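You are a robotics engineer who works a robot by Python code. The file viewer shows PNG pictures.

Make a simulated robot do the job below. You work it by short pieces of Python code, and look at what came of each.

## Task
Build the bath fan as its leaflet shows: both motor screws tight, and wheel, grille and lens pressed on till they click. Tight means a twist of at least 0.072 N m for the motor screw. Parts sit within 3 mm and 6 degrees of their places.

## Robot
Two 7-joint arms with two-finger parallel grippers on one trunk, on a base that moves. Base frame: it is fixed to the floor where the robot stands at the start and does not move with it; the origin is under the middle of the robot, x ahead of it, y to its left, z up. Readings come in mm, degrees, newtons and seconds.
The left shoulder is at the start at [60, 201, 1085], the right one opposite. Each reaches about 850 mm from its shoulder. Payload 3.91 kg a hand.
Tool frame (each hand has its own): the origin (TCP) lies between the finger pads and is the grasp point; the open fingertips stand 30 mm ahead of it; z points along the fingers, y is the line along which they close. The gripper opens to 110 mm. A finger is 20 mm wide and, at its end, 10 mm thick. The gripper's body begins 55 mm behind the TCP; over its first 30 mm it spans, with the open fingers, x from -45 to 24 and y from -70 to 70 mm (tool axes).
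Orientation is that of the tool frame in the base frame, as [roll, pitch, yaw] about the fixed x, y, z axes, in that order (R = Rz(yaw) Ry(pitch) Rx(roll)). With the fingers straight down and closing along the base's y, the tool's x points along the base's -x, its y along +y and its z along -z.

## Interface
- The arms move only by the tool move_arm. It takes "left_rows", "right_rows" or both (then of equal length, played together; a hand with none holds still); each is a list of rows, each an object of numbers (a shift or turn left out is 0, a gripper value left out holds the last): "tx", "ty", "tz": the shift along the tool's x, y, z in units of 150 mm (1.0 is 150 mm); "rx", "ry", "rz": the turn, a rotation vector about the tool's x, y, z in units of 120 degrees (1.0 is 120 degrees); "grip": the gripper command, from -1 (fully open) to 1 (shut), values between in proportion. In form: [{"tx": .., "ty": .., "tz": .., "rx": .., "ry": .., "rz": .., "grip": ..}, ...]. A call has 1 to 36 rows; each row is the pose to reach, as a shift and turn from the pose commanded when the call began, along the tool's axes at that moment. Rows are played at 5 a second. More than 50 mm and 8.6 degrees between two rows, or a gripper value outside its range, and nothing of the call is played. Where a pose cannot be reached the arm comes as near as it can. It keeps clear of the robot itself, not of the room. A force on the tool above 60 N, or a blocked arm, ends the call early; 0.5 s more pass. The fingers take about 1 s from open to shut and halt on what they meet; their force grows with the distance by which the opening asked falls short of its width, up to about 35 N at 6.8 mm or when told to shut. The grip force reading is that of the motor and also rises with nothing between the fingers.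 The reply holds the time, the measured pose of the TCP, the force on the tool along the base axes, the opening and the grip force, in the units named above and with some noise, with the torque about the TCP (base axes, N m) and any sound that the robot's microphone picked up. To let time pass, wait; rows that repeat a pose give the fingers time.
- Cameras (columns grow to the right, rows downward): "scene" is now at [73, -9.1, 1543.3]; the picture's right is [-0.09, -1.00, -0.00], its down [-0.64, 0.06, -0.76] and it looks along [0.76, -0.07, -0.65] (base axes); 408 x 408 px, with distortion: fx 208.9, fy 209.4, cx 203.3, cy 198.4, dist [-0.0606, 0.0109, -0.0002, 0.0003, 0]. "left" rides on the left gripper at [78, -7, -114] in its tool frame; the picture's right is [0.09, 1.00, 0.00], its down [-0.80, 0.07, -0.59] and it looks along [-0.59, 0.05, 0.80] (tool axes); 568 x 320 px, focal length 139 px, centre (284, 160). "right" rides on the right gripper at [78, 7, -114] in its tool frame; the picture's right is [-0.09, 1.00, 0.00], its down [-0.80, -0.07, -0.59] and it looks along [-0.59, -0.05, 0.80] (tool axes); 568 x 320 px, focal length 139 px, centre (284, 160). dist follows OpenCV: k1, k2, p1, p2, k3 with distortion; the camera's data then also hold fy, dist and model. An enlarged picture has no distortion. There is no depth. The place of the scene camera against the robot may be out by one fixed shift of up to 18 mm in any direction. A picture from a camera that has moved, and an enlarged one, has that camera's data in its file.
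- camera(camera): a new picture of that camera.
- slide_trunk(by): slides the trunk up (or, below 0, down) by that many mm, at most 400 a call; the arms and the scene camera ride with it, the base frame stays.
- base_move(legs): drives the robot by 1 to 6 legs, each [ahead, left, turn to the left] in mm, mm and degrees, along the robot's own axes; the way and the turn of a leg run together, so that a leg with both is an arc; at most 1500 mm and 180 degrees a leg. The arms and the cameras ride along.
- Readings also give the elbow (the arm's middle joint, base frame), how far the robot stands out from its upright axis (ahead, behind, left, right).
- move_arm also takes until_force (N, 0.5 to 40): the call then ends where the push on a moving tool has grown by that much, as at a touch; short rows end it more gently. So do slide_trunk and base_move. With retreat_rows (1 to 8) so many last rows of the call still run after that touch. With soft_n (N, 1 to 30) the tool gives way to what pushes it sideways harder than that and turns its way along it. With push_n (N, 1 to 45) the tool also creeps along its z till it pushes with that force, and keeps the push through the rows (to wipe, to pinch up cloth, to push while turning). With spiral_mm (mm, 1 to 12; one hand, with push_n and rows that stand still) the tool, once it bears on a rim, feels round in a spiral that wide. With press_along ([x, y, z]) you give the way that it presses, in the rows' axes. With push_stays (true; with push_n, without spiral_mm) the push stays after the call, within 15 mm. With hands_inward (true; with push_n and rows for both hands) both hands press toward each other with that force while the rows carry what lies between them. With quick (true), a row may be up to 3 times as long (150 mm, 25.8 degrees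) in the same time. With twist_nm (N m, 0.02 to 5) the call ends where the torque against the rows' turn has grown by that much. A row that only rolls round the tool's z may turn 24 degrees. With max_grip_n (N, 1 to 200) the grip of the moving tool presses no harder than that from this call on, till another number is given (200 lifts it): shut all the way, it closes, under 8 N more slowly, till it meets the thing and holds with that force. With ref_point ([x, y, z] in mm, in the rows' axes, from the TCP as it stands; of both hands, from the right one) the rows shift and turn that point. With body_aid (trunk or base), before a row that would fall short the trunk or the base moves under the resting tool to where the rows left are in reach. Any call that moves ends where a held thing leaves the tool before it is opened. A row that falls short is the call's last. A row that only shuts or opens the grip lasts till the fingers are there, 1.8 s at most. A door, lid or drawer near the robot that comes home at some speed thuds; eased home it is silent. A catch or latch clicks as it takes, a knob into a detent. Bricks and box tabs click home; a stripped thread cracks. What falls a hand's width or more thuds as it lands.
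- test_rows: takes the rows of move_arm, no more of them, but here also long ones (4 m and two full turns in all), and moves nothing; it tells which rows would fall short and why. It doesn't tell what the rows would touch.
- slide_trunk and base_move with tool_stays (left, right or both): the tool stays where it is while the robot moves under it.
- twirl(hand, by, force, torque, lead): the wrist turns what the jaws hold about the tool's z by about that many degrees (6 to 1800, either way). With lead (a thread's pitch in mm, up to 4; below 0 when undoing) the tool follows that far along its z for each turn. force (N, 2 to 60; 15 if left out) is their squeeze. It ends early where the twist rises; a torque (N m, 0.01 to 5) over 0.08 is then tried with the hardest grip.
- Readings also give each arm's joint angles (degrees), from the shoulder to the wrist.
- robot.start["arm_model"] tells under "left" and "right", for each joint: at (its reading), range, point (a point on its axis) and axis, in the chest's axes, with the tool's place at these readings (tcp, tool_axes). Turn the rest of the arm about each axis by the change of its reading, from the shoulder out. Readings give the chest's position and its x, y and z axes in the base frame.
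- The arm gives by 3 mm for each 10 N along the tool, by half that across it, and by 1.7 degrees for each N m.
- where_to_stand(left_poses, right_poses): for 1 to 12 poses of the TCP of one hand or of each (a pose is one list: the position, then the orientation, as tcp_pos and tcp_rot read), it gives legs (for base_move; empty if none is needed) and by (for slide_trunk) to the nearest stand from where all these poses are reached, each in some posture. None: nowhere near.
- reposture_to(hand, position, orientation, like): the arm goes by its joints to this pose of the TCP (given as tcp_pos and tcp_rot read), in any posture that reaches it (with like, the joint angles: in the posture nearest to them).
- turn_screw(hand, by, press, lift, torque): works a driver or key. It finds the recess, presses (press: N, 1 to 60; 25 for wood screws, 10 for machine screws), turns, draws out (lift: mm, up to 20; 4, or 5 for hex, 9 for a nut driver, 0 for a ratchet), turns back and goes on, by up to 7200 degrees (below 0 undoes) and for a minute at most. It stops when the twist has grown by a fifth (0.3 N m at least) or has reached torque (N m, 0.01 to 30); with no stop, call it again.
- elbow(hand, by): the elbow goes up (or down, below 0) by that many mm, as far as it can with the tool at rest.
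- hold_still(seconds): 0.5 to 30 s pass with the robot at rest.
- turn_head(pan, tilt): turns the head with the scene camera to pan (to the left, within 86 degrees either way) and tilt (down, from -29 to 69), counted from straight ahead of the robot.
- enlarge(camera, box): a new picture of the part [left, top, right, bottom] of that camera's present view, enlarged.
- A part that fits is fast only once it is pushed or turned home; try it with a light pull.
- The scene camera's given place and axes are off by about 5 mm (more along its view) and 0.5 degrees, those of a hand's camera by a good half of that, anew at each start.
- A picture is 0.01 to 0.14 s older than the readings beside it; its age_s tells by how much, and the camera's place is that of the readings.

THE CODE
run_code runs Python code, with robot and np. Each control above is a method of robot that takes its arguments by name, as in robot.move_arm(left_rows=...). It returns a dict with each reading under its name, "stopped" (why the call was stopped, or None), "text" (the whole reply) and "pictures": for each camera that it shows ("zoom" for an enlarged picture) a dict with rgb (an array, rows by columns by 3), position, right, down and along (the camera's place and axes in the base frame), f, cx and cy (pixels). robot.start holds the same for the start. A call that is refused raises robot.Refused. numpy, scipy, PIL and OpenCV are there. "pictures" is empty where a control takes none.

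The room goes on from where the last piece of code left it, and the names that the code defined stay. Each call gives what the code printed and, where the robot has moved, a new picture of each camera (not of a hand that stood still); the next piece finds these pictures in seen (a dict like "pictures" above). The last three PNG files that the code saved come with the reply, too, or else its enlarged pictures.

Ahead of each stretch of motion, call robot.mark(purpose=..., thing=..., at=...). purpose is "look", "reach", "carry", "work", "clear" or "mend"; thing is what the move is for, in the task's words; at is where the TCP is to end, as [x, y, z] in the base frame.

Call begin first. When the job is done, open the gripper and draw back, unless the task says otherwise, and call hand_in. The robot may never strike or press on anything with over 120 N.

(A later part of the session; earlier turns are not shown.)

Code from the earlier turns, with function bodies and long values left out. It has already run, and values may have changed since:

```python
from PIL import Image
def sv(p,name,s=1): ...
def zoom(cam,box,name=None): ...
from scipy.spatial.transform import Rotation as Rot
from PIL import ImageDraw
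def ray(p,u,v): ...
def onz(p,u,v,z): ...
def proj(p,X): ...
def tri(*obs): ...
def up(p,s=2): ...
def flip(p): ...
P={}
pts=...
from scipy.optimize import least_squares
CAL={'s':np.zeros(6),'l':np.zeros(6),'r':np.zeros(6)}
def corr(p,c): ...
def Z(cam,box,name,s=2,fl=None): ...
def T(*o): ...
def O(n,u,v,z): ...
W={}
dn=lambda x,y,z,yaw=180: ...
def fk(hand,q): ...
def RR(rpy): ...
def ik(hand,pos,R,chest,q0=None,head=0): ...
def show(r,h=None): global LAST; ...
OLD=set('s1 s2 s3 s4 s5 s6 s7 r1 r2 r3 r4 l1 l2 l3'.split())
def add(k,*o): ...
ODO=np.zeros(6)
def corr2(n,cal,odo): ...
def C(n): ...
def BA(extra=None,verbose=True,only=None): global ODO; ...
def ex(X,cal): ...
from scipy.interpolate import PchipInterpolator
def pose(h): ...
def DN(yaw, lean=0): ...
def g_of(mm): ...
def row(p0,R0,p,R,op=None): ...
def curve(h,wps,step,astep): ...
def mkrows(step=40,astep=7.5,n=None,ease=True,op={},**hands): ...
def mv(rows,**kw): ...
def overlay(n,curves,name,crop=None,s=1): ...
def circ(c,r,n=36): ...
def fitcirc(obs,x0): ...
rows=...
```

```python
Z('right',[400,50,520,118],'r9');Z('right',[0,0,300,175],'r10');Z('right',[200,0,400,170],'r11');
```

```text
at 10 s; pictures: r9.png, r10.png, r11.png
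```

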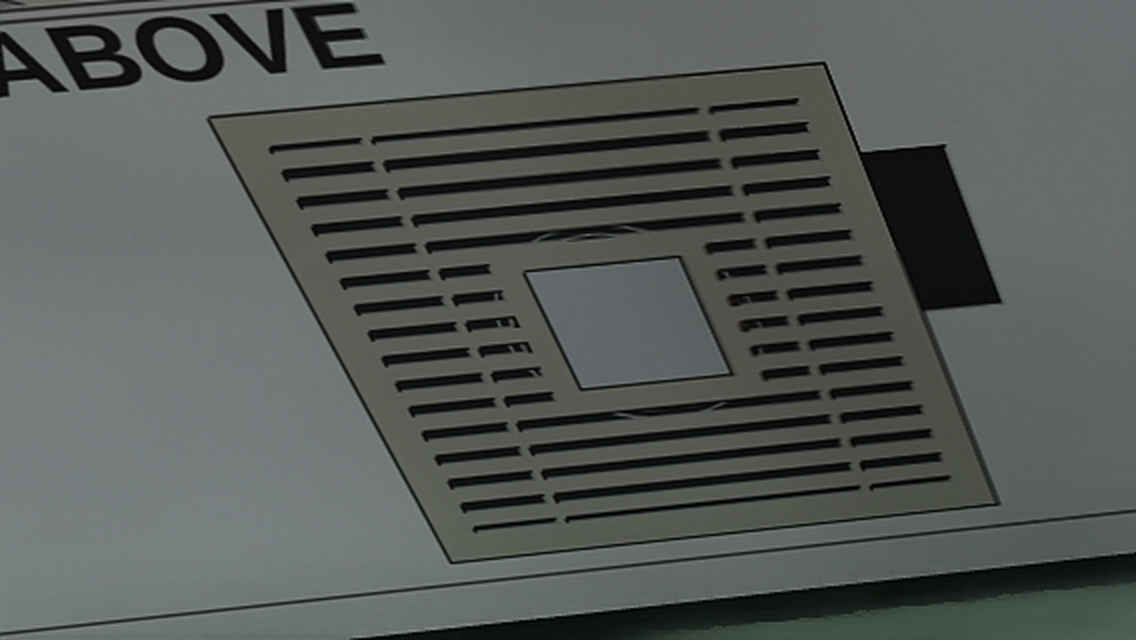

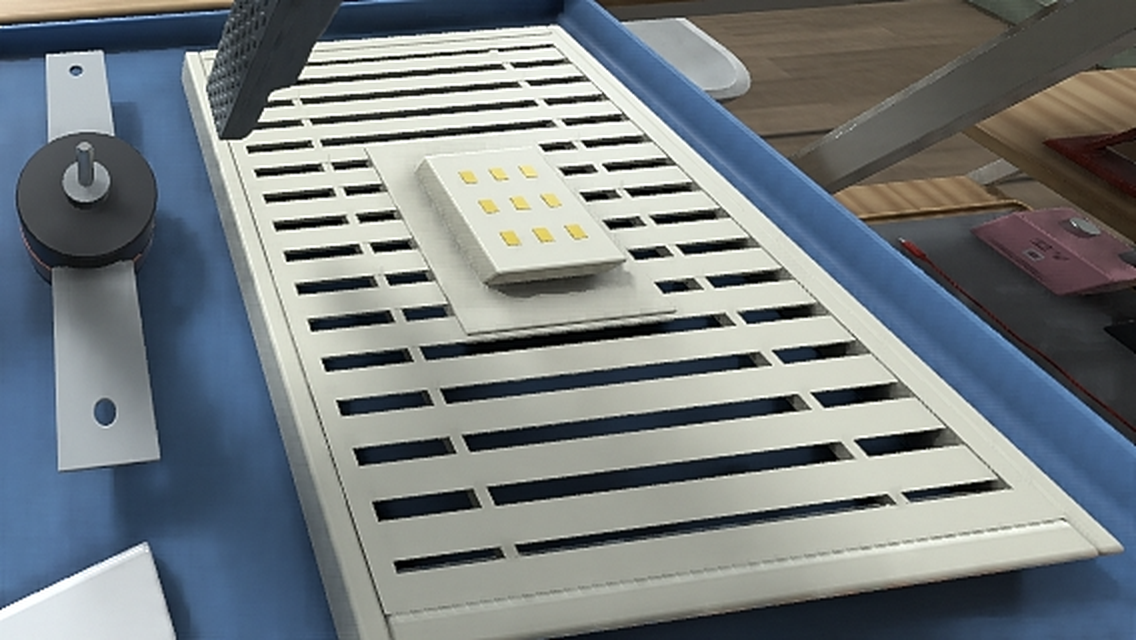

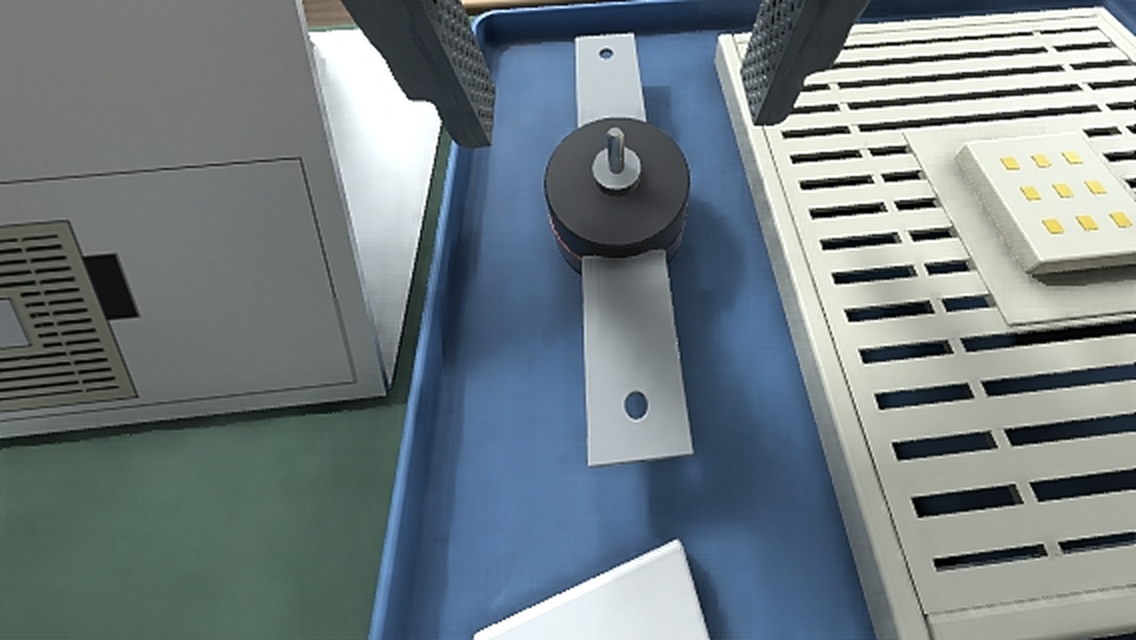

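```python
add('mN',('r11',636.5,405.5));add('mF',('r8',537,183));add('mshaft',('r8',549,294));add('mcollar',('r8',552,344))
add('led',('r10',519,202));add('grNR',('r10',1123,551));add('grFL',('r8',696,157));add('grFR',('r10',557,25),('s1',784,47))
add('lensFR',('r11',680,540))
add('ledNL',('r10',497,274),('s9',470,250),('s1',566,249));add('ledNR',('r10',627,260),('s9',574,246),('s1',687,240))
add('ledFL',('r10',424,155),('s9',456,175),('s1',541,167));add('ledFR',('r10',536,146),('s9',553,171),('s1',656,158))
add('bossR',('l7',542,107));add('hFL',('l7',265,291));add('hNL',('l7',744,324));add('gtop',('l7',589,363));add('ytop',('l7',913,431))
add('hFL',('s11',231,573));add('hFR',('s11',612,560));add('bossR',('s11',554,803))
BA(ex,only=['mN','mF','mshaft','mcollar','bossL','bossR','hNL','hNR','hFL','hFR','hNRb','gtop','ghole','led','ledNL','ledNR','ledFL','ledFR','grNL','grNR','grFL','grFR','screwL','screwR','hub'])
print('motor top',fitcirc({'r8':[(449,362),(655,360),(550,273),(555,452)],'s9':[(108,188),(221,186),(164,146)],'s6':[(237,365),(548,362),(392,460)]},[838,-58,905,28]))
print('leaflet corner',T(('r11',388,396),('s11',773,592)))
# finger tips as seen by the right camera, in the tool frame
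p,R=pose('right')
for u,v in [(375,312),(746,283)]:
    o,d=ray(C('r8'),u,v);o=R.T@(o-p);d=R.T@d;print(o+d*(30-o[2])/d[2])
p,R=pose('left')
for u,v in [(368,294),(781,331)]:
    o,d=ray(C('l7'),u,v);o=R.T@(o-p);d=R.T@d;print(o+d*(30-o[2])/d[2])
```

```text
cost 86.26988190293768 {'s': array([  2.61,  -0.1 , -15.53,  -0.26,   0.08,   0.39]), 'l': array([ 2.11, -2.29, -3.96, -0.05, -0.1 , -0.29]), 'r': array([-3.06,  0.63,  1.3 ,  0.2 ,  0.24, -0.21])} [-0.95 -1.32  0.49  0.06 -0.04  0.06]
mN [767.2 -59.2 895. ] [0.3, 0.2, 0.2, 0.2, 0.1]
mF [911.4 -52.7 894.9] [0.1, 0.2, 0.2, 0.1]
mshaft [839.3 -56.  932.3] [0.3, 0.5, 0.2]
mcollar [839.3 -56.  909.3] [0.2, 0.3, 0.1]
bossL [610.2 270.  895.3] [0.3, 0.3, 0.5, 0.6, 0.5]
bossR [615.4 125.9 895.4] [0.1, 0.6, 0.6, 0.4, 0.2, 0.7]
hNL [509.8 293.  965.9] [0.2, 0.8, 0.6, 0.3, 0.4, 0.8]
hNR [517.1  94.8 965.6] [0.6, 0.9, 0.7, 1.1, 0.4, 0.5]
hFL [708.4 300.4 965.9] [0.3, 0.2, 0.3, 0.4]
hFR [716.  101.9 965.6] [0.6, 0.7, 0.4]
hNRb [517.4  94.8 861. ] [0.3, 0.3, 0.5, 0.4, 0.4, 0.7]
gtop [ 569.3  369.7 1087.1] [0.4, 0.3, 0.2, 0.2]
ghole [571.  368.5 930.1] [0.4, 0.7, 0.3, 0.9]
led [ 827.2 -226.1  898.4] [0.4, 0.4, 0.1]
ledNL [ 800.9 -202.1  896.1] [0.6, 0.3, 0.3]
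ledNR [ 803.1 -252.2  895.5] [1.1, 0.2, 0.9]
ledFL [ 851.4 -201.   896.7] [0.1, 0.6, 0.6]
ledFR [ 852.1 -249.7  897.7] [0.3, 0.3, 0.2]
grNL [ 713.5 -121.9  884.7] [0.4, 0.5, 0.2]
grNR [ 724.1 -339.3  884.6] [0.4, 0.2, 0.5, 1.1]
grFL [ 930.3 -112.6  884.7] [0.6, 0.6, 0.1]
grFR [ 939.6 -328.2  885. ] [0.4, 0.4]
screwL [ 481.5 -290.1  889.4] [0.2, 0.7, 0.6, 0.2, 0.3, 0.1]
screwR [ 483.8 -340.1  889.4] [0.3, 0.3, 0.4, 0.2, 0.2, 0.0]
hub [ 634.  -319.5  894.9] [0.7, 0.9, 0.5, 0.3, 0.5]
motor top (array([839.8, -56.1, 903.1,  27.5]), np.float64(0.77))
leaflet corner (array([779.1,  28.1, 864.3]), [0.1, 0.1])
[ 8.37982009 38.32427793 30.        ]
[  8.33526875 -39.42901424  30.        ]
[ 8.16402726 40.45054176 30.        ]
[  8.63272991 -42.46130749  30.        ]
at 10 s; pictures: none, as the robot has not moved
```

```python
robot.mark(purpose='reach',thing='motor',at=[837,-56,911])
rows=mkrows(right=[([835,-55.8,945],DN(182.6,8)),([836.8,-55.8,911],None)],step=20)
r=mv(rows)
Z('right',[164,40,404,190],'r12');
```

```text
time_s: 11.6
right_tcp_pos: [838.3, -55.7, 911.7]
right_tcp_rot: [-180.0, 8.0, -177.4]
right_force: [0.4, 0.0, -0.1]
right_moment: [0.01, 0.0, -0.02]
right_opening: 76.3
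right_grip_force: 0.0
right_joint angles: [-10.4, 77.4, 9.5, 30.1, -32.7, 71.5, 23.2]
right_elbow: [533.3, -187.0, 1174.7]
right joints allow a turn about the tool's z of: [150.0, -200.0]
robot x, y, heading: [134.0, -47.0, 4.5]
chest position: [133.6, -47.8, 1084.3]
stops so far: 1
at 12 s; pictures: scene, right, r12.png
```

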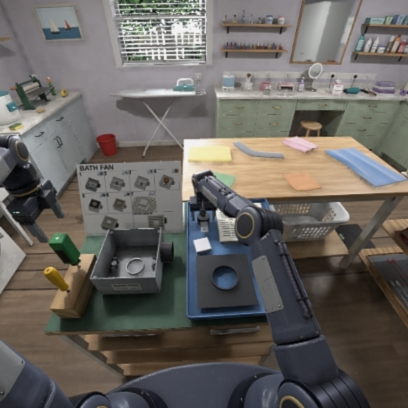

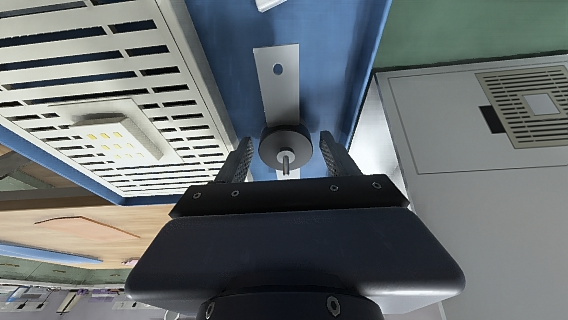

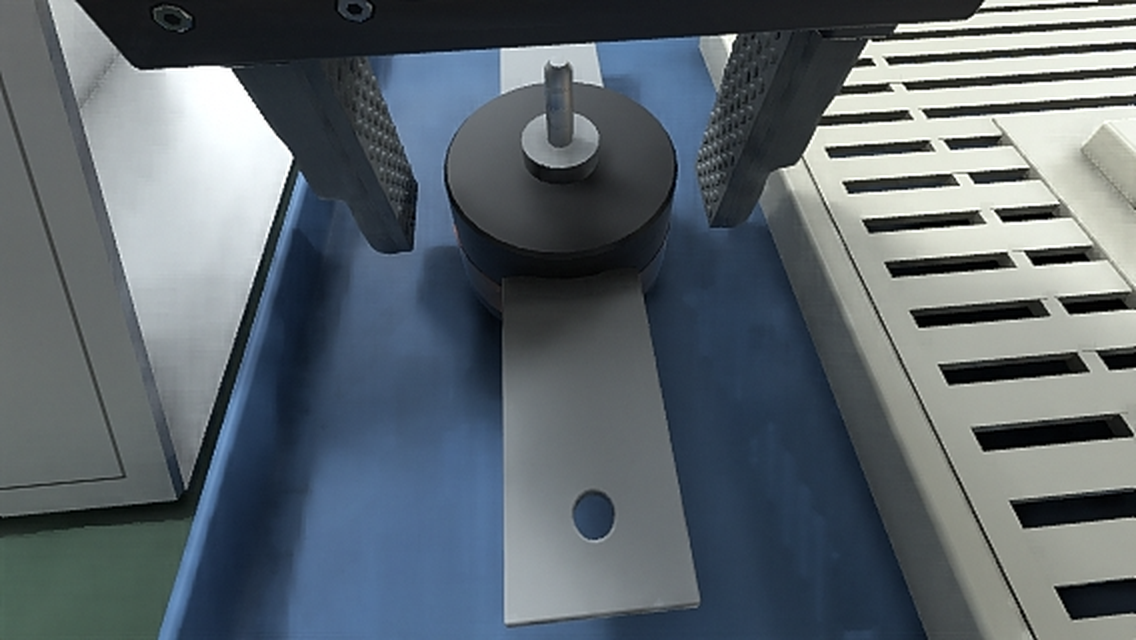

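```python
print(T(('r11',636.5,405.5),('r12',594,516)),T(('r8',552,344),('r12',561,140)))
print('motor top',fitcirc({'r8':[(449,362),(655,360),(550,273),(555,452)],'r12':[(444,170),(678,166),(557,81),(565,253)]},[838,-56,905,28]))
add('mN',('r12',594,516));add('mcollar',('r12',561,140))
r=mv({'right_rows':[{'grip':1}]})
Z('right',[164,40,404,190],'r13');
print(O('r12',594,516,895),O('r12',561,140,909.3))
```

```text
(array([767.6, -59.1, 893. ]), [0.2, 0.2]) (array([839.8, -55.9, 908.7]), [0.0, 0.0])
motor top (array([839.8, -55.8, 903.1,  27.5]), np.float64(0.65))
time_s: 12.9
right_tcp_pos: [836.7, -54.8, 910.0]
right_tcp_rot: [-179.7, 8.0, -177.0]
right_force: [-1.8, -0.8, 2.7]
right_mean force: [-0.56, -0.01, 0.71]
right_moment: [0.08, -0.01, 0.1]
right_opening: 55.4
right_grip_force: 34.8
right_joint angles: [-10.4, 77.6, 9.5, 29.7, -32.7, 71.8, 22.7]
right_elbow: [524.8, -185.7, 1174.1]
right joints allow a turn about the tool's z of: [150.0, -200.0]
robot x, y, heading: [134.0, -47.0, 4.5]
chest position: [133.2, -47.8, 1084.4]
stops so far: 1
[767.3 -58.9 895. ] [839.2 -55.9 909.3]
at 13 s; pictures: scene, right, r13.png
```

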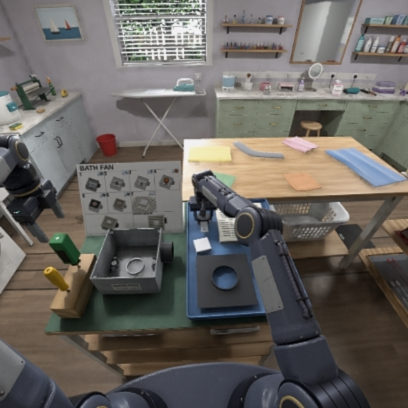

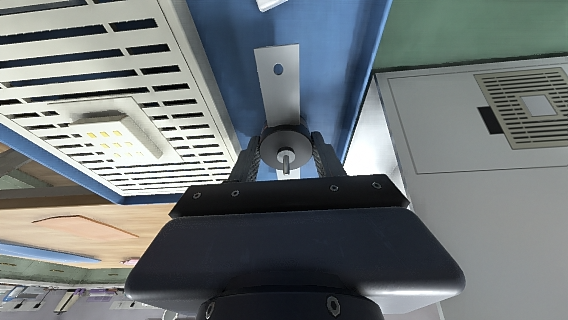

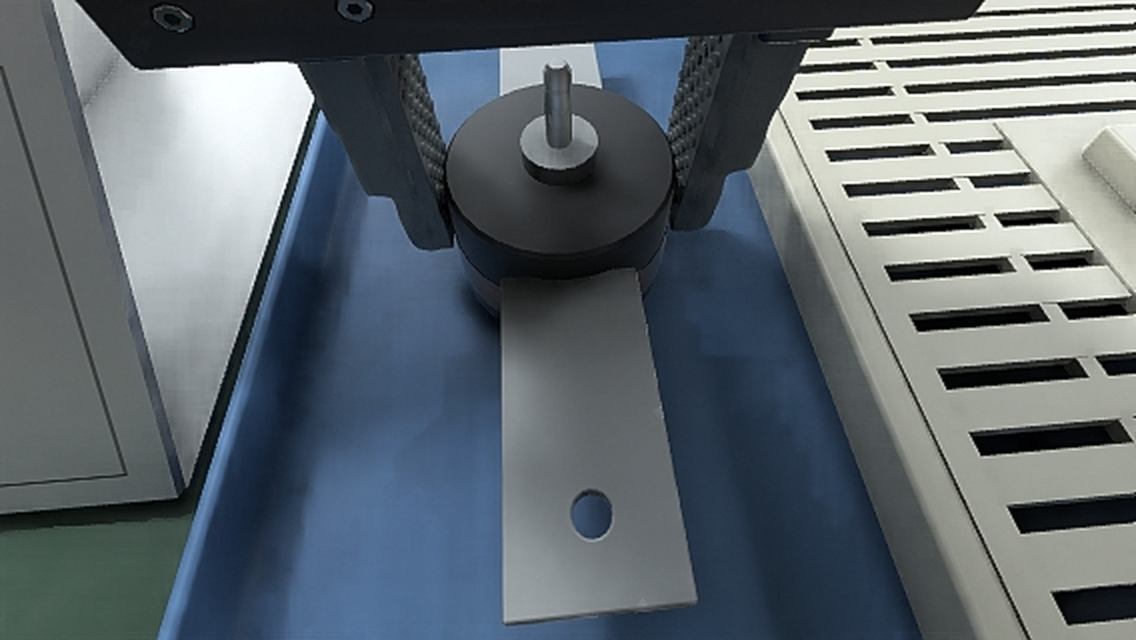

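```python
for i in range(4):
    r=robot.camera(camera='right'); p=r['pictures']['right']
    print(list(r.keys()) if i==0 else '',r['text'][:200],p['position'],p['along'])
print(P['r12']['position'],P['r13']['position'],P['r12']['along'],P['r13']['along'])
p,R=pose('right');print(p+R@[78,7,-114])
r=robot.test_rows(right_rows=[{'tz':0}]);print(list(r.keys()))
```

```text
['stopped', 'text', 'taken', 'pictures'] taken [ 743.2  -51.4 1011. ] [ 0.7015 -0.0181 -0.7124]
 taken [ 743.2  -51.4 1011. ] [ 0.7015 -0.0181 -0.7124]
 taken [ 743.2  -51.4 1011. ] [ 0.7015 -0.0181 -0.7124]
 taken [ 743.2  -51.4 1011. ] [ 0.7015 -0.0181 -0.7124]
[ 743.8  -51.6 1010.9] [ 743.2  -51.4 1011. ] [ 0.7002 -0.0228 -0.7136] [ 0.7015 -0.0181 -0.7124]
[ 743.32868168  -52.08615408 1011.99721543]
['stopped', 'text', 'every row is in reach', 'pictures']
at 13 s; pictures: scene
```

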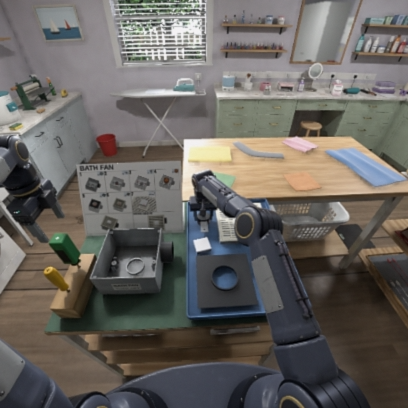

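```python
def camR(p):
    R=np.array([p['right'],p['down'],p['along']],float).T
    if p.get('flipped'): R=R@np.diag([-1,-1,1])
    U,_,Vt=np.linalg.svd(R);return U@Vt
ML={'left':[],'right':[]}
def logm(h,pic,pos,rot):
    R=RR(rot);Rc=camR(pic)
    ML[h].append((Rc.T@(np.array(pos)-pic['position']),Rc.T@R))
for h in ML: logm(h,robot.start['pictures'][h],robot.start[h+'_tcp_pos'],robot.start[h+'_tcp_rot'])
logm('left',P['l4'],[482.4, 84.5, 1189.9],[-180.0, -0.2, -175.1]);logm('right',P['r7'],[533.6, -238.9, 1149.3],[180.0, -0.2, -175.2])
logm('left',P['l7'],[574.5, 365.6, 1151.5],[-179.9, -0.1, 91.0]);logm('right',P['r8'],[828.2, -58.2, 984.6],[180.0, 8.1, -177.9])
logm('right',P['r12'],[838.3, -55.7, 911.7],[-180.0, 8.0, -177.4]);logm('right',P['r13'],[836.7, -54.8, 910.0],[-179.7, 8.0, -177.0])
logm('left',robot.camera(camera='left')['pictures']['left'],LAST['left_tcp_pos'],LAST['left_tcp_rot'])
for h in ML:
    for t,R in ML[h]: print(h,(-R.T@t).round(1),Rot.from_matrix(R.T).as_euler('xyz',degrees=True).round(2))
def pose(h):
    pic=robot.camera(camera=h)['pictures'][h]; Rc=camR(pic)
    t=np.mean([m[0] for m in ML[h]],0); Rm=Rot.from_matrix([m[1] for m in ML[h]]).mean().as_matrix()
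    return pic['position']+Rc@t,Rc@Rm
def pp(h):
    p,R=pose(h); print(h,'pose',p.round(1),Rot.from_matrix(R).as_euler('xyz',degrees=True).round(2))
def after(r,h=None):
    global LAST
    LAST=r
    for k in ML: logm(k,robot.camera(camera=k)['pictures'][k],r[k+'_tcp_pos'],r[k+'_tcp_rot'])
    o={'left':'right','right':'left',None:'zzz'}[h]
    print('\n'.join(l for l in r['text'].split('\n') if not l.startswith(('chest axes','stands out','head pan','trunk travel','robot x','stops so',o)) and 'tcp_' not in l))
    for k in ([h] if h else ML): pp(k)
def mv(rows,**kw):
    r=robot.move_arm(**rows,**kw); after(r,list(rows)[0][:-5] if len(rows)==1 else None); return r
pp('right');pp('left')
# motor in the tool frame
p,R=pose('right')
mh=O('r13',591.5,514,895);mc=O('r13',559.5,142,909.3);print(mh,mc,np.degrees(np.arctan2(*(mc-mh)[1::-1])))
myaw=np.degrees(np.arctan2(*(mc-mh)[1::-1]))
HELD=(R.T@(np.r_[mc[:2],895]-p),R.T@RR([0,0,myaw]))
def toolfor(pos,yaw,held=None):
    t,Ro=held or HELD
    R=RR([0,0,yaw])@Ro.T; return np.array(pos)-R@t,R
print(toolfor([613,197,897],92.1))
rows=mkrows(right=[([825,-57,945],None),([720,-50,1030],DN(205,8)),([630,70,1045],DN(255,8)),toolfor([613,197,1015],92.1)])
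print(len(rows['right_rows']),robot.test_rows(**rows)['text'])
```

```text
left [  79.2   -7.  -115.1] [-36.39   0.11  84.89]
left [  77.9   -6.6 -114.6] [-3.658e+01  4.000e-02  8.509e+01]
left [  77.8   -7.8 -114.9] [-3.646e+01  3.000e-02  8.496e+01]
left [  77.8   -7.8 -114.8] [-3.647e+01  3.000e-02  8.496e+01]
right [  77.7    6.4 -112.7] [-36.56  -0.11  94.93]
right [  78.8    6.9 -111.9] [-3.663e+01  8.000e-02  9.517e+01]
right [  77.7    7.4 -112.8] [-36.53   0.    95.12]
right [  79.5    8.4 -111.3] [-36.5   -0.12  95.1 ]
right [  78.2    7.7 -113. ] [-36.57   0.11  95.02]
right pose [836.8 -54.2 910.7] [-179.8     8.02 -176.95]
left pose [ 573.9  365.3 1151.4] [-1.7988e+02 -1.0000e-01  9.1020e+01]
[767.3 -58.3 895. ] [838.4 -54.7 909.3] 2.898576799281704
(array([612.44407741, 195.37744407, 912.71044816]), array([[ 0.03892208, -0.99924012, -0.00206381],
       [-0.98945117, -0.03882904,  0.1395661 ],
       [-0.13954018, -0.00339016, -0.99021061]]))
17 every row is in reach
at 13 s; pictures: scene
```

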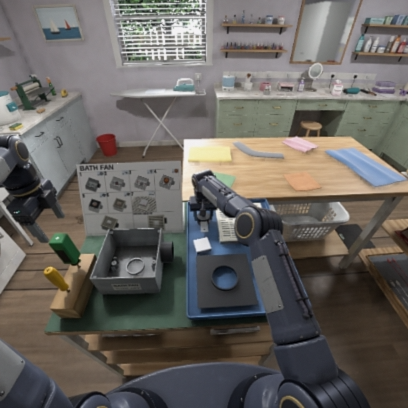

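```python
print(O('r12',178,499,863),O('r13',179,497,863))
tgt=toolfor([613,197,1010],92.1)
robot.mark(purpose='carry',thing='motor',at=tgt[0].round().tolist())
rows=mkrows(right=[([825,-57,945],None),([720,-50,1025],DN(205,8)),([630,70,1042],DN(255,8)),tgt],step=36,astep=7)
r=mv(rows)
Z('right',[134,20,434,190],'r14');Z('scene',[88,205,178,305],'s12');Z('left',[224,110,344,185],'l8');
```

```text
[780.2  29.7 863. ] [779.5  29.9 863. ]
time_s: 17.0
right_force: [0.4, 0.2, -4.3]
right_moment: [-0.03, 0.0, 0.03]
right_opening: 55.4
right_grip_force: 34.8
right_joint angles: [-30.2, 69.1, 32.5, 48.8, -39.7, 78.5, -29.5]
right_elbow: [471.4, -114.8, 1249.2]
right joints allow a turn about the tool's z of: [220.0, -150.0]
chest position: [132.9, -46.7, 1083.3]
right pose [ 612.   194.7 1025.3] [-180.      8.12  -88.03]
at 17 s; pictures: scene, right, r14.png, s12.png, l8.png
```

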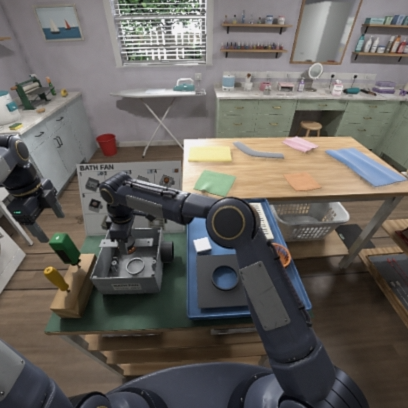

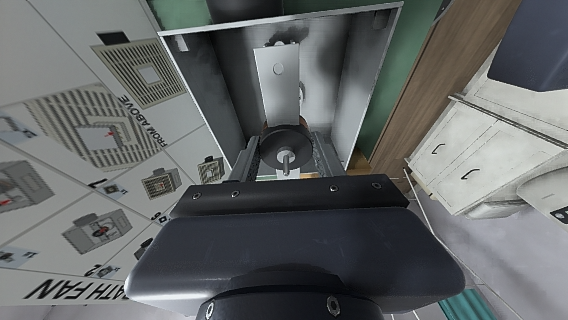

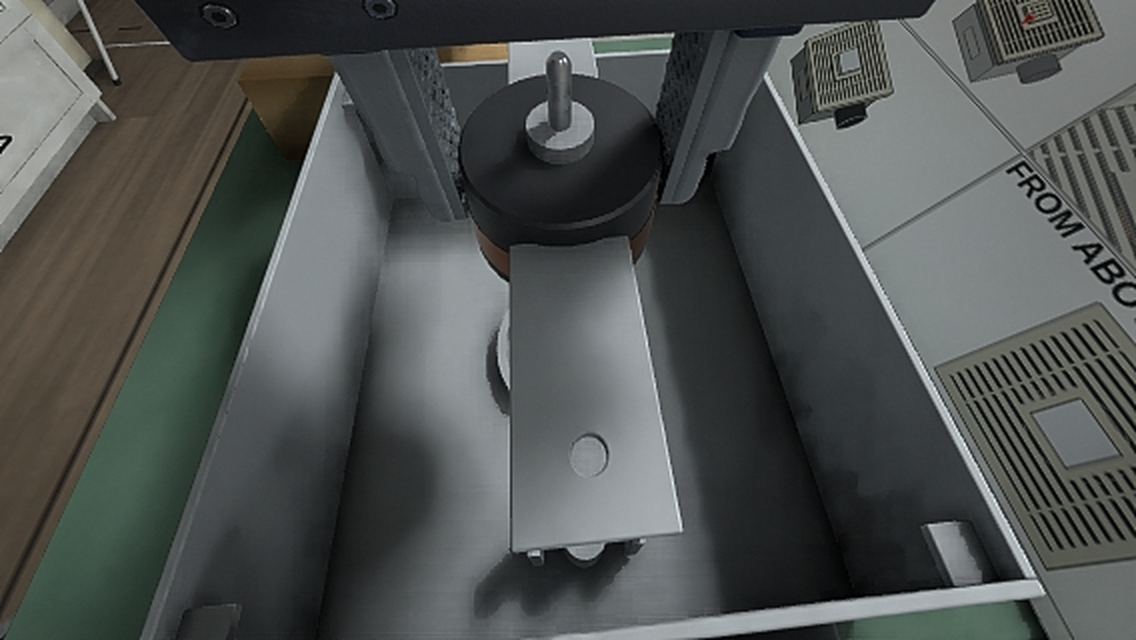

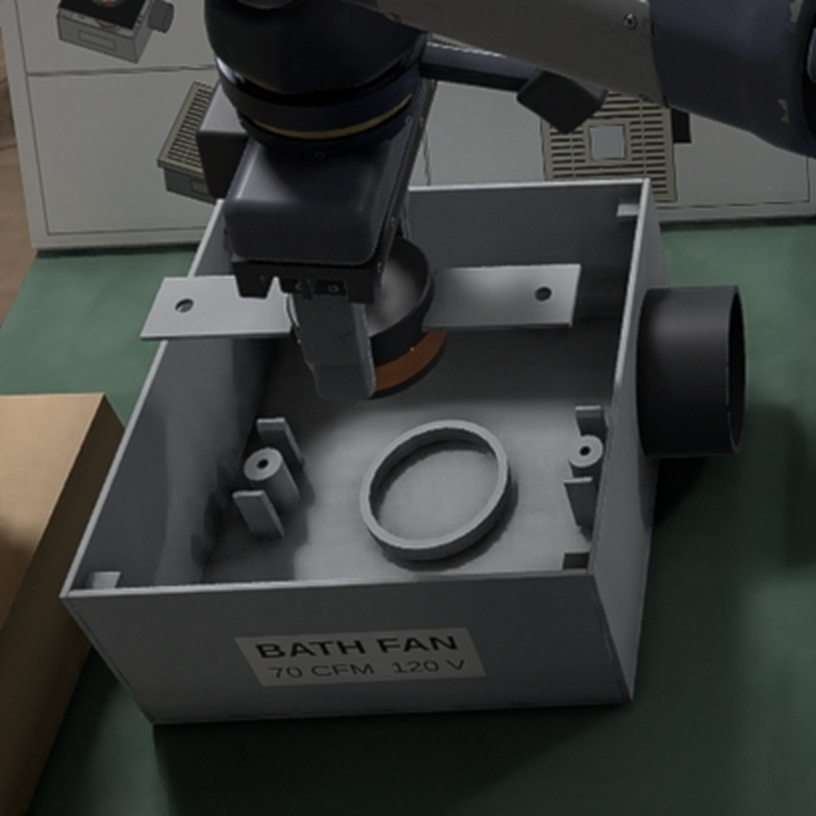

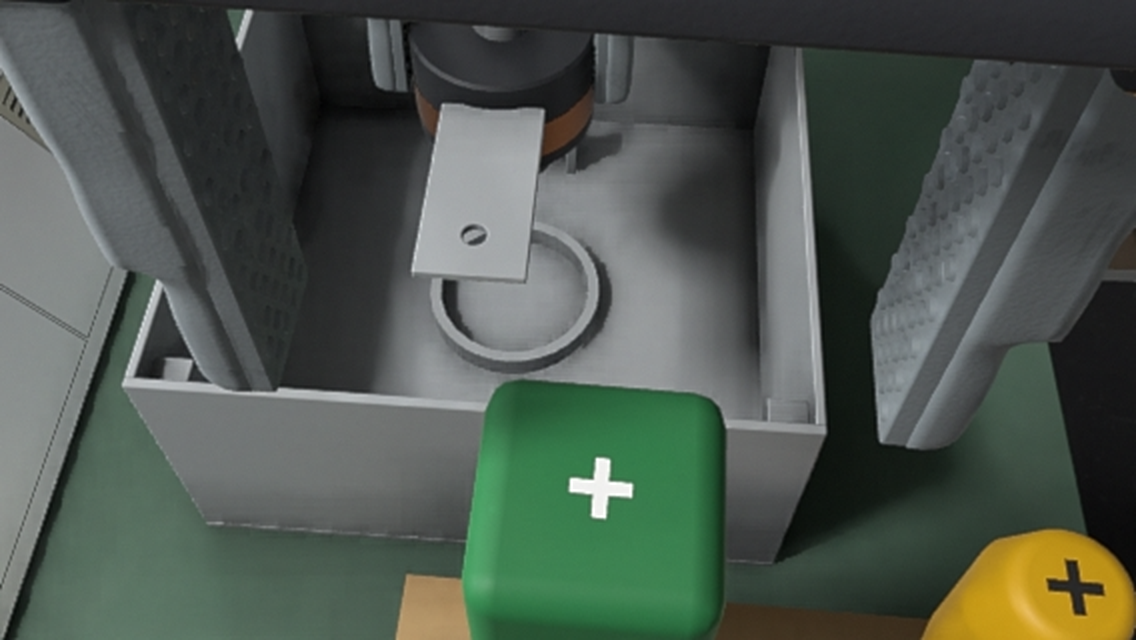

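```python
Z('right',[134,0,434,170],'r15');
print('left hole',T(('s12',184,305),('l8',473,235)))
print('right hole',T(('s12',543,294),('r14',589,455)))
print('scene: bosses',O('s12',262,464,895.3),O('s12',584,451,895.3),'corners',O('s12',61,597,965.8),O('s12',592,574,965.8),O('s12',650,179,965.8))
print('left: corners',O('l8',122,386,965.8),O('l8',827,432,965.8))
print('right: corners',O('r14',1045,594,965.8),'hole',O('r14',589,455,1009.6),'collar',O('r14',560,122,1024))
print({k:W[k].round(1) for k in ['bossL','bossR','hNL','hNR','hFR','hFL']})
```

```text
left hole (array([ 610.5,  268.8, 1010.3]), [0.1, 0.1])
right hole (array([ 614.7,  124.6, 1010.1]), [0.2, 0.2])
scene: bosses [610.3 269.8 895.3] [615.4 125.9 895.3] corners [509.9 292.9 965.8] [517.   94.7 965.8] [715.7 101.  965.8]
left: corners [708.9 301.3 965.8] [509.4 293.5 965.8]
right: corners [715.  102.3 965.8] hole [ 614.7  124.9 1009.6] collar [ 612.3  197.4 1024. ]
{'bossL': array([610.2, 270. , 895.3]), 'bossR': array([615.4, 125.9, 895.4]), 'hNL': array([509.8, 293. , 965.9]), 'hNR': array([517.1,  94.8, 965.6]), 'hFR': array([716. , 101.9, 965.6]), 'hFL': array([708.4, 300.4, 965.9])}
at 17 s; pictures: r15.png
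```

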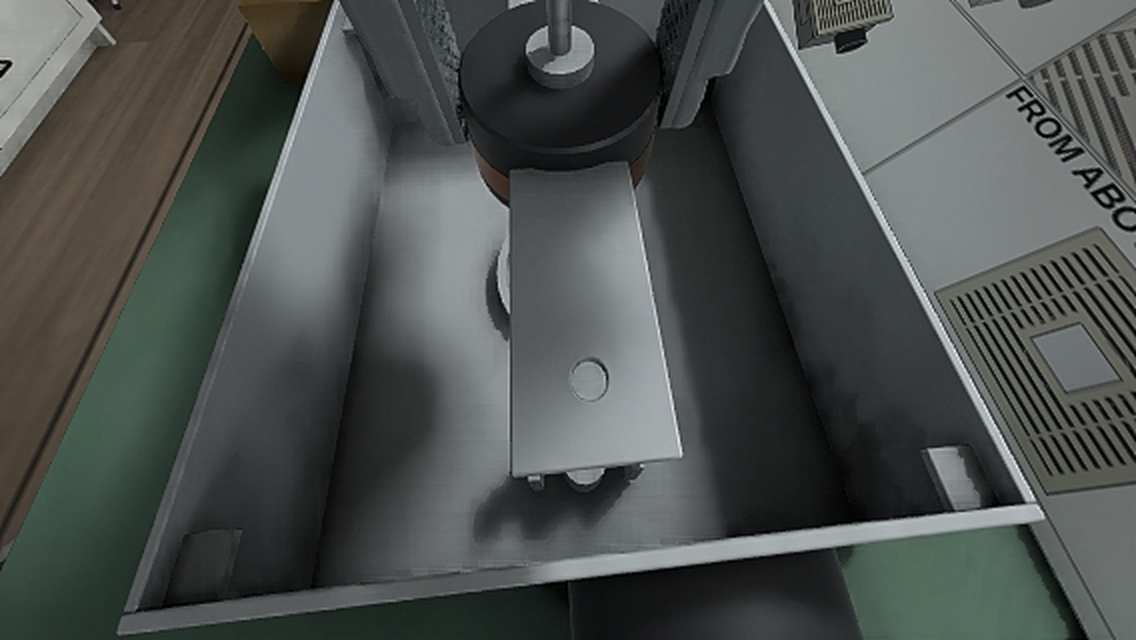

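```python
p,R=pose('right')
R1=RR([0,0,0.36])@R; p1=p+[0.15,1.2,-92]
robot.mark(purpose='carry',thing='motor',at=[612,196,912])
r=mv(mkrows(right=[(p+[0.15,1.2,-40],R1),(p1,None)],step=25))
Z('right',[164,30,404,190],'r16');Z('scene',[98,225,168,295],'s13');
```

```text
time_s: 18.7
right_force: [-0.1, 0.3, -4.2]
right_moment: [0.0, -0.01, 0.03]
right_opening: 55.4
right_grip_force: 35.5
right_joint angles: [-27.6, 75.0, 29.3, 54.2, -41.6, 67.6, -28.7]
right_elbow: [481.4, -108.0, 1218.0]
right joints allow a turn about the tool's z of: [230.0, -150.0]
chest position: [132.9, -46.7, 1083.3]
right pose [615.3 196.6 933. ] [-179.97    8.17  -87.52]
at 19 s; pictures: scene, right, r16.png, s13.png
```

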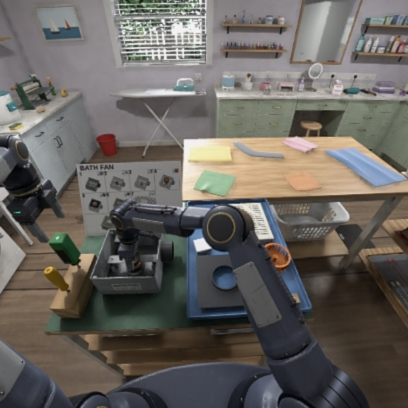

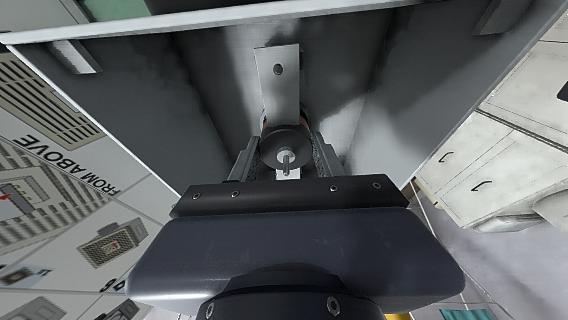

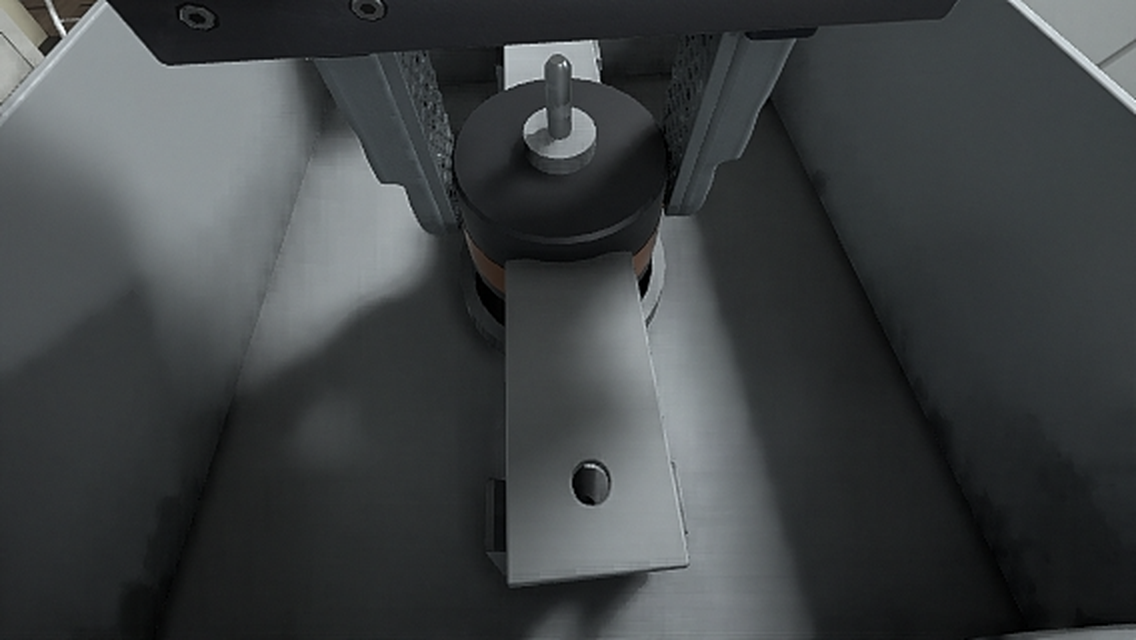

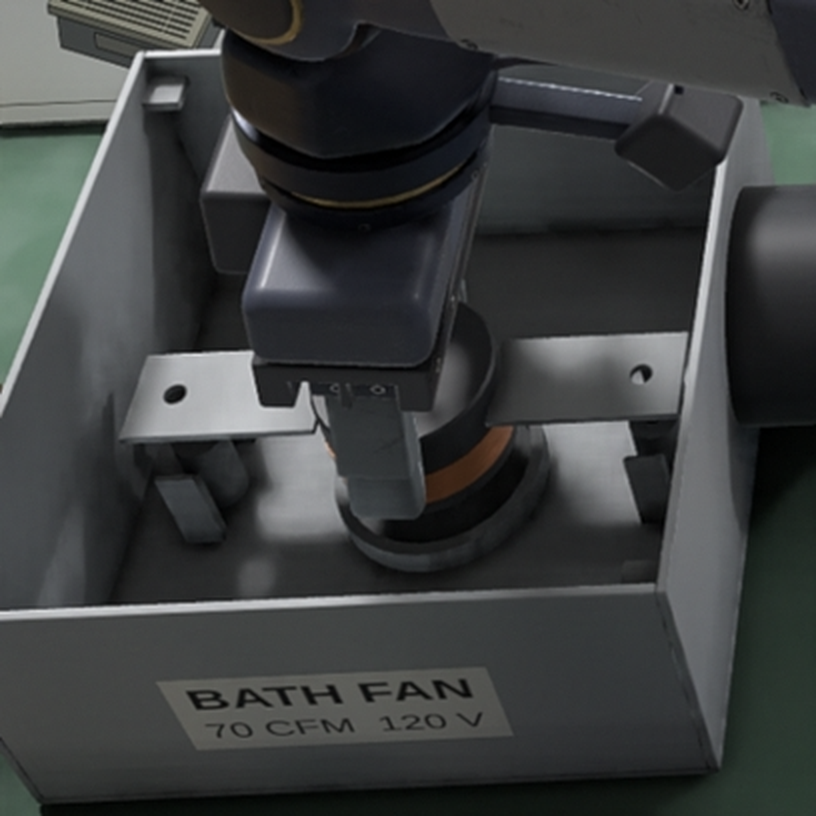

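```python
print(LAST['right_tcp_pos'],LAST['right_tcp_rot'])
print('right hole',T(('s13',641,374),('r16',591,483)))
print('left hole',O('s13',175,394,917.9),'right',O('s13',641,374,917.9),'corners',O('s13',663,589,965.8),O('s13',137,51,965.8))
pp('right')
```

```text
[613.4, 196.8, 932.9] [-179.9, 8.2, -87.5]
right hole (array([619.1, 127.4, 913.7]), [0.1, 0.1])
left hole [610.7 270.1 917.9] right [616.3 126.1 917.9] corners [517.8  95.1 965.8] [709.4 301.1 965.8]
right pose [615.3 196.6 933. ] [-179.97    8.17  -87.52]
at 19 s; pictures: none, as the robot has not moved
```

```python
HC=np.mean([W[k] for k in('hNL','hNR','hFL','hFR')],0);HY=2.1;print(HC,(W['bossL']+W['bossR'])/2)
def H(X): return (RR([0,0,HY]).T@(np.array(X)-[HC[0],HC[1],0])).round(1)
print('floor edges',H(O('r16',163,620,863)),H(O('r16',262,315,863)),H(O('r16',1020,612,863)),H(O('r16',880,322,863)))
print('rims',H(O('r16',0,122,965.8)),H(O('r16',1135,110,965.8)))
print('hole',H(O('r16',591,483,917.9)),'collar',H(O('r16',560,131,932.2)))
```

```text
[612.79831528 197.51393345 965.76694741] [612.76443756 197.94817162 895.32195944]
floor edges [-94.4 -79.1 863. ] [-94.1  -6.5 863. ] [100.  -92.5 863. ] [100.2 -24.5 863. ]
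rims [-93.  -20.4 965.8] [ 98.2 -34.3 965.8]
hole [  3.6 -70.9 917.9] collar [3.200e+00 7.000e-01 9.322e+02]
at 19 s; pictures: none, as the robot has not moved
```

```python
mpose=pose
CMD={'right':(np.array([612.15,195.9,933.2]),R1),'left':(np.array([573.5,365.2,1150.7]),DN(91))}
def pose(h): return CMD[h][0].copy(),CMD[h][1].copy()
def pp(h):
    p,R=mpose(h); c,Rc=CMD[h]; e=lambda R:Rot.from_matrix(R).as_euler('xyz',degrees=True).round(2)
    print(h,'cam',p.round(1),e(R),'read',LAST[h+'_tcp_pos'],LAST[h+'_tcp_rot'],'cmd',c.round(1),e(Rc))
def meas(h):
    p,R=mpose(h); return (p+LAST[h+'_tcp_pos'])/2,Rot.from_matrix([R,RR(LAST[h+'_tcp_rot'])]).mean().as_matrix()
def mv(rows,**kw):
    r=robot.move_arm(**rows,**kw)
    global LAST; LAST=r
    for k,rs in rows.items():
        h=k[:-5];p0,R0=CMD[h];d=rs[-1]
        CMD[h]=(p0+R0@np.array([d.get(a,0) for a in('tx','ty','tz')])*150,R0@Rot.from_rotvec(np.radians([120*d.get(a,0) for a in('rx','ry','rz')])).as_matrix())
        if r['stopped'] or 'push_n' in kw: CMD[h][0][2]=meas(h)[0][2]
    after(r,list(rows)[0][:-5] if len(rows)==1 else None); return r
def down(h,dz,step=3,**kw):
    p,R=pose(h); return mv(mkrows(step=step,ease=False,**{h:[(p-[0,0,dz],None)]}),**kw)
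r=down('right',26,step=2.5,until_force=7)
Z('right',[164,30,404,190],'r17');Z('scene',[98,225,168,295],'s14');
```

```text
time_s: 21.6
right_force: [0.1, -0.2, -3.1]
right_moment: [-0.19, 0.0, 0.03]
right_opening: 55.4
right_grip_force: 35.3
right_joint angles: [-26.6, 77.0, 30.3, 54.6, -43.8, 66.0, -27.8]
right_elbow: [491.7, -107.2, 1209.3]
right joints allow a turn about the tool's z of: [230.0, -150.0]
chest position: [132.7, -46.8, 1083.4]
stopped in row 11 (right hand): the force on the tool changed by as much as was asked; the commanded pose now lies on the row's line, as far along as the tool got
right cam [613.9 197.  912.9] [179.93   8.14 -87.54] read [614.3, 197.4, 913.0] [-179.9, 8.2, -87.5] cmd [612.2 195.9 913. ] [-180.      8.12  -87.67]
at 22 s; pictures: scene, right, r17.png, s14.png
```

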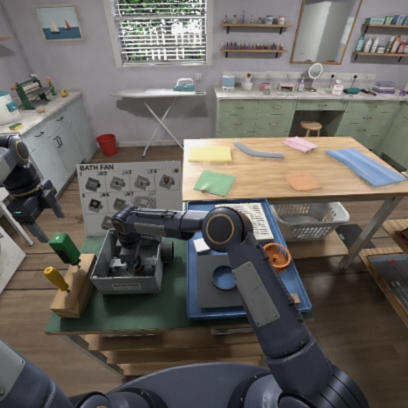

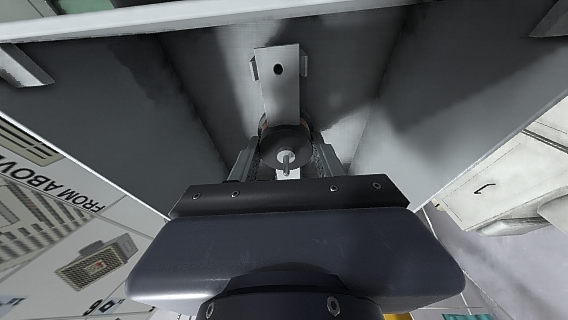

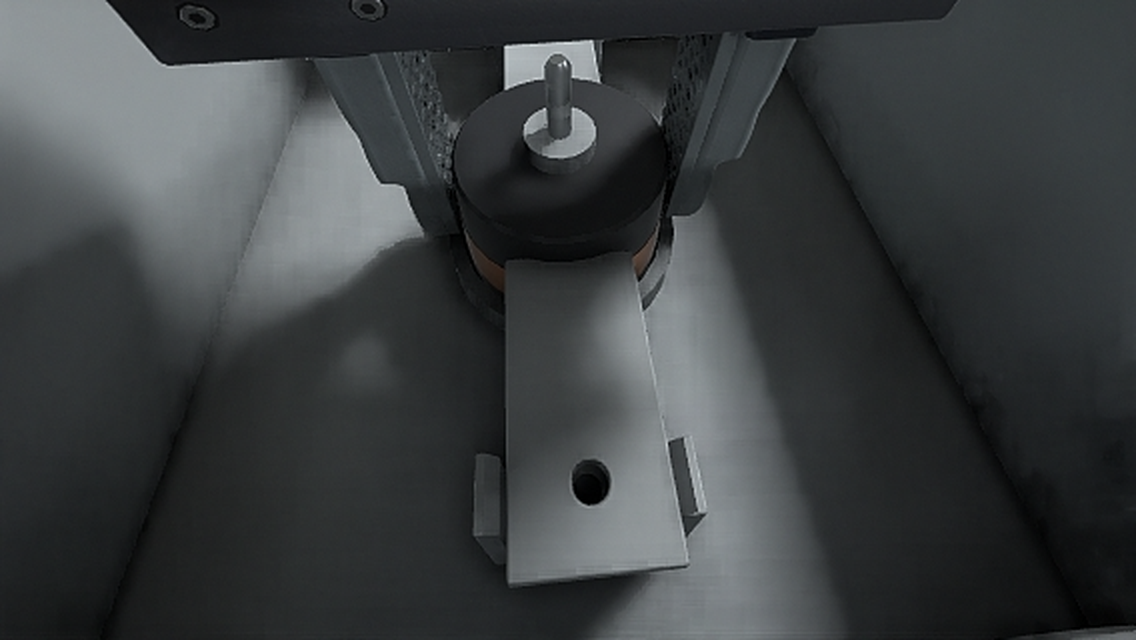

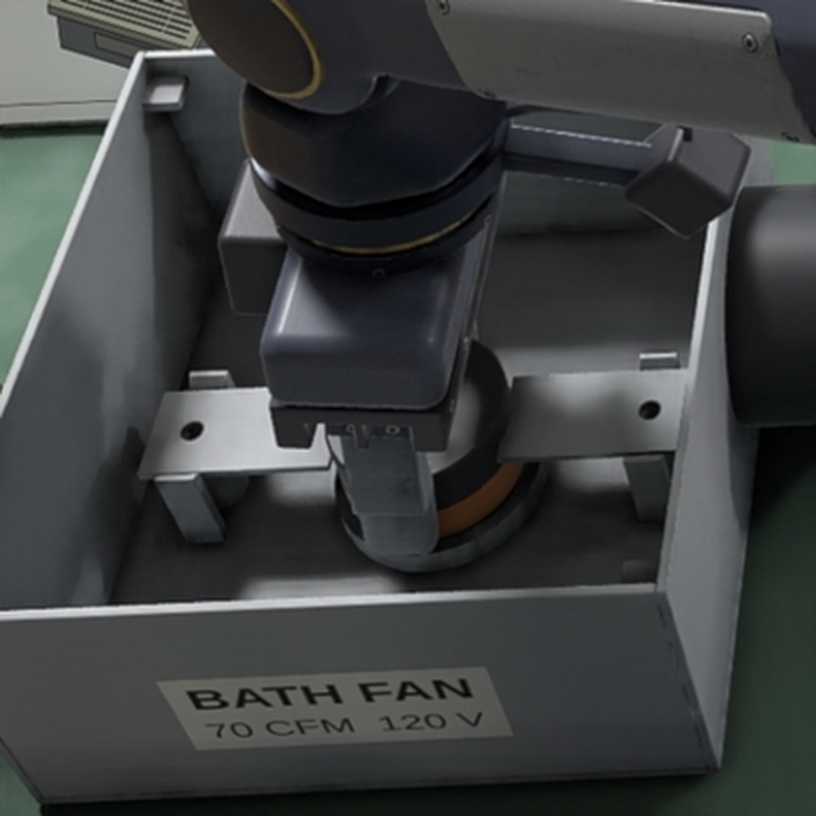

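```python
a=O('l8',569,484,1087);b=O('l8',633,492,1087);print('cross',np.degrees(np.arctan2(*(a-b)[1::-1])))
a=O('l8',510,380,1085);b=O('l8',700,394,1085);print('edge',np.degrees(np.arctan2(*(a-b)[1::-1])),O('l8',601,488,1087.1))
ch=np.array([133,-47,1084])
def links(h,q): 
    t,R,ps=fk(h,q); return (RR([0,0,4.5])@np.array([ps[1],ps[3],ps[5],t]).T).T+ch
ql,e=ik('left',[484,-340,1075],DN(91),ch,LAST['left_joint angles'],4.5);print(ql,e,links('left',ql).round())
for p,y in [([480,-560,1000],225),([450,-590,1000],240),([520,-570,1000],182)]:
    q,e=ik('right',p,DN(y),ch,LAST['right_joint angles'],4.5);print(q,e,links('right',q).round())
p,R=pose('right')
rows=mkrows(right=[(p+[0,-10,70],None),([606,160,1035],None),([545,-200,1060],DN(255,4)),([470,-570,1000],DN(240))])
print(len(rows['right_rows']),robot.test_rows(**rows)['text'])
```

```text
cross -1.1017061152063146
edge 1.7462816202856362 [ 569.2  369.4 1087.1]
[-65.  72.  -1.  36.  -7.  90. -28.] 0.0 [[ 176.  159. 1084.]
 [ 329.  -68. 1282.]
 [ 480. -341. 1284.]
 [ 479. -343. 1079.]]
[ 43.  13.  -7.  96. -14.  57. -83.] 0.0 [[ 207. -243. 1084.]
 [ 275. -400. 1376.]
 [ 477. -563. 1203.]
 [ 475. -563.  998.]]
[  49.   12.   -7.   95.  -12.   57. -106.] 0.0 [[ 207. -243. 1084.]
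 [ 266. -402. 1377.]
 [ 447. -591. 1207.]
 [ 446. -591. 1002.]]
[ 40.  18.  -7.  88. -14.  60. -38.] 0.0 [[ 207. -243. 1084.]
 [ 300. -409. 1363.]
 [ 517. -571. 1208.]
 [ 517. -573. 1003.]]
25 every row is in reach
at 22 s; pictures: scene
```

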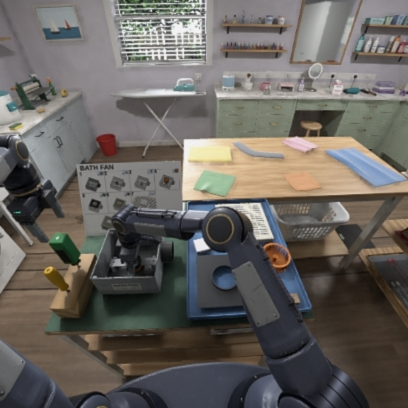

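```python
robot.mark(purpose='clear',thing='motor',at=[530,-560,1000])
r=mv({'right_rows':[{'grip':g_of(72)}]})
p,R=pose('right')
rows=mkrows(right=[(p+[0,-3,55],None),([606,160,1035],None),([555,-200,1055],DN(225,4)),([530,-560,1000],DN(182))],step=45)
r=mv(rows)
Z('scene',[98,225,168,295],'s15');Z('left',[224,110,344,185],'l9');Z('right',[380,50,540,160],'r18');
```

```text
time_s: 22.1
right_force: [-0.8, 0.3, -0.4]
right_mean force: [0.02, -0.64, -1.18]
right_moment: [0.01, 0.02, -0.01]
right_opening: 72.5
right_grip_force: 0.0
right_joint angles: [-26.7, 77.0, 30.3, 54.5, -43.7, 66.1, -27.9]
right_elbow: [491.2, -104.8, 1206.1]
right joints allow a turn about the tool's z of: [230.0, -150.0]
chest position: [132.6, -46.8, 1083.5]
right cam [614.  197.2 913.3] [179.93   8.13 -87.55] read [614.4, 197.7, 913.4] [-179.9, 8.1, -87.5] cmd [612.2 195.9 913. ] [-180.      8.12  -87.67]
time_s: 27.7
right_force: [0.3, -0.1, -0.2]
right_moment: [-0.02, 0.03, 0.01]
right_opening: 72.5
right_grip_force: 0.2
right_joint angles: [45.3, 18.6, 2.5, 88.4, -17.6, 59.9, -33.3]
right_elbow: [297.4, -420.2, 1356.1]
right joints allow a turn about the tool's z of: [260.0, -150.0]
chest position: [131.5, -49.2, 1085.5]
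right cam [ 531.8 -559.3  999.6] [-179.9     0.21 -177.99] read [532.7, -559.6, 999.4] [-179.9, 0.3, -178.0] cmd [ 530. -560. 1000.] [ 180.   -0. -178.]
at 28 s; pictures: scene, right, s15.png, l9.png, r18.png
```

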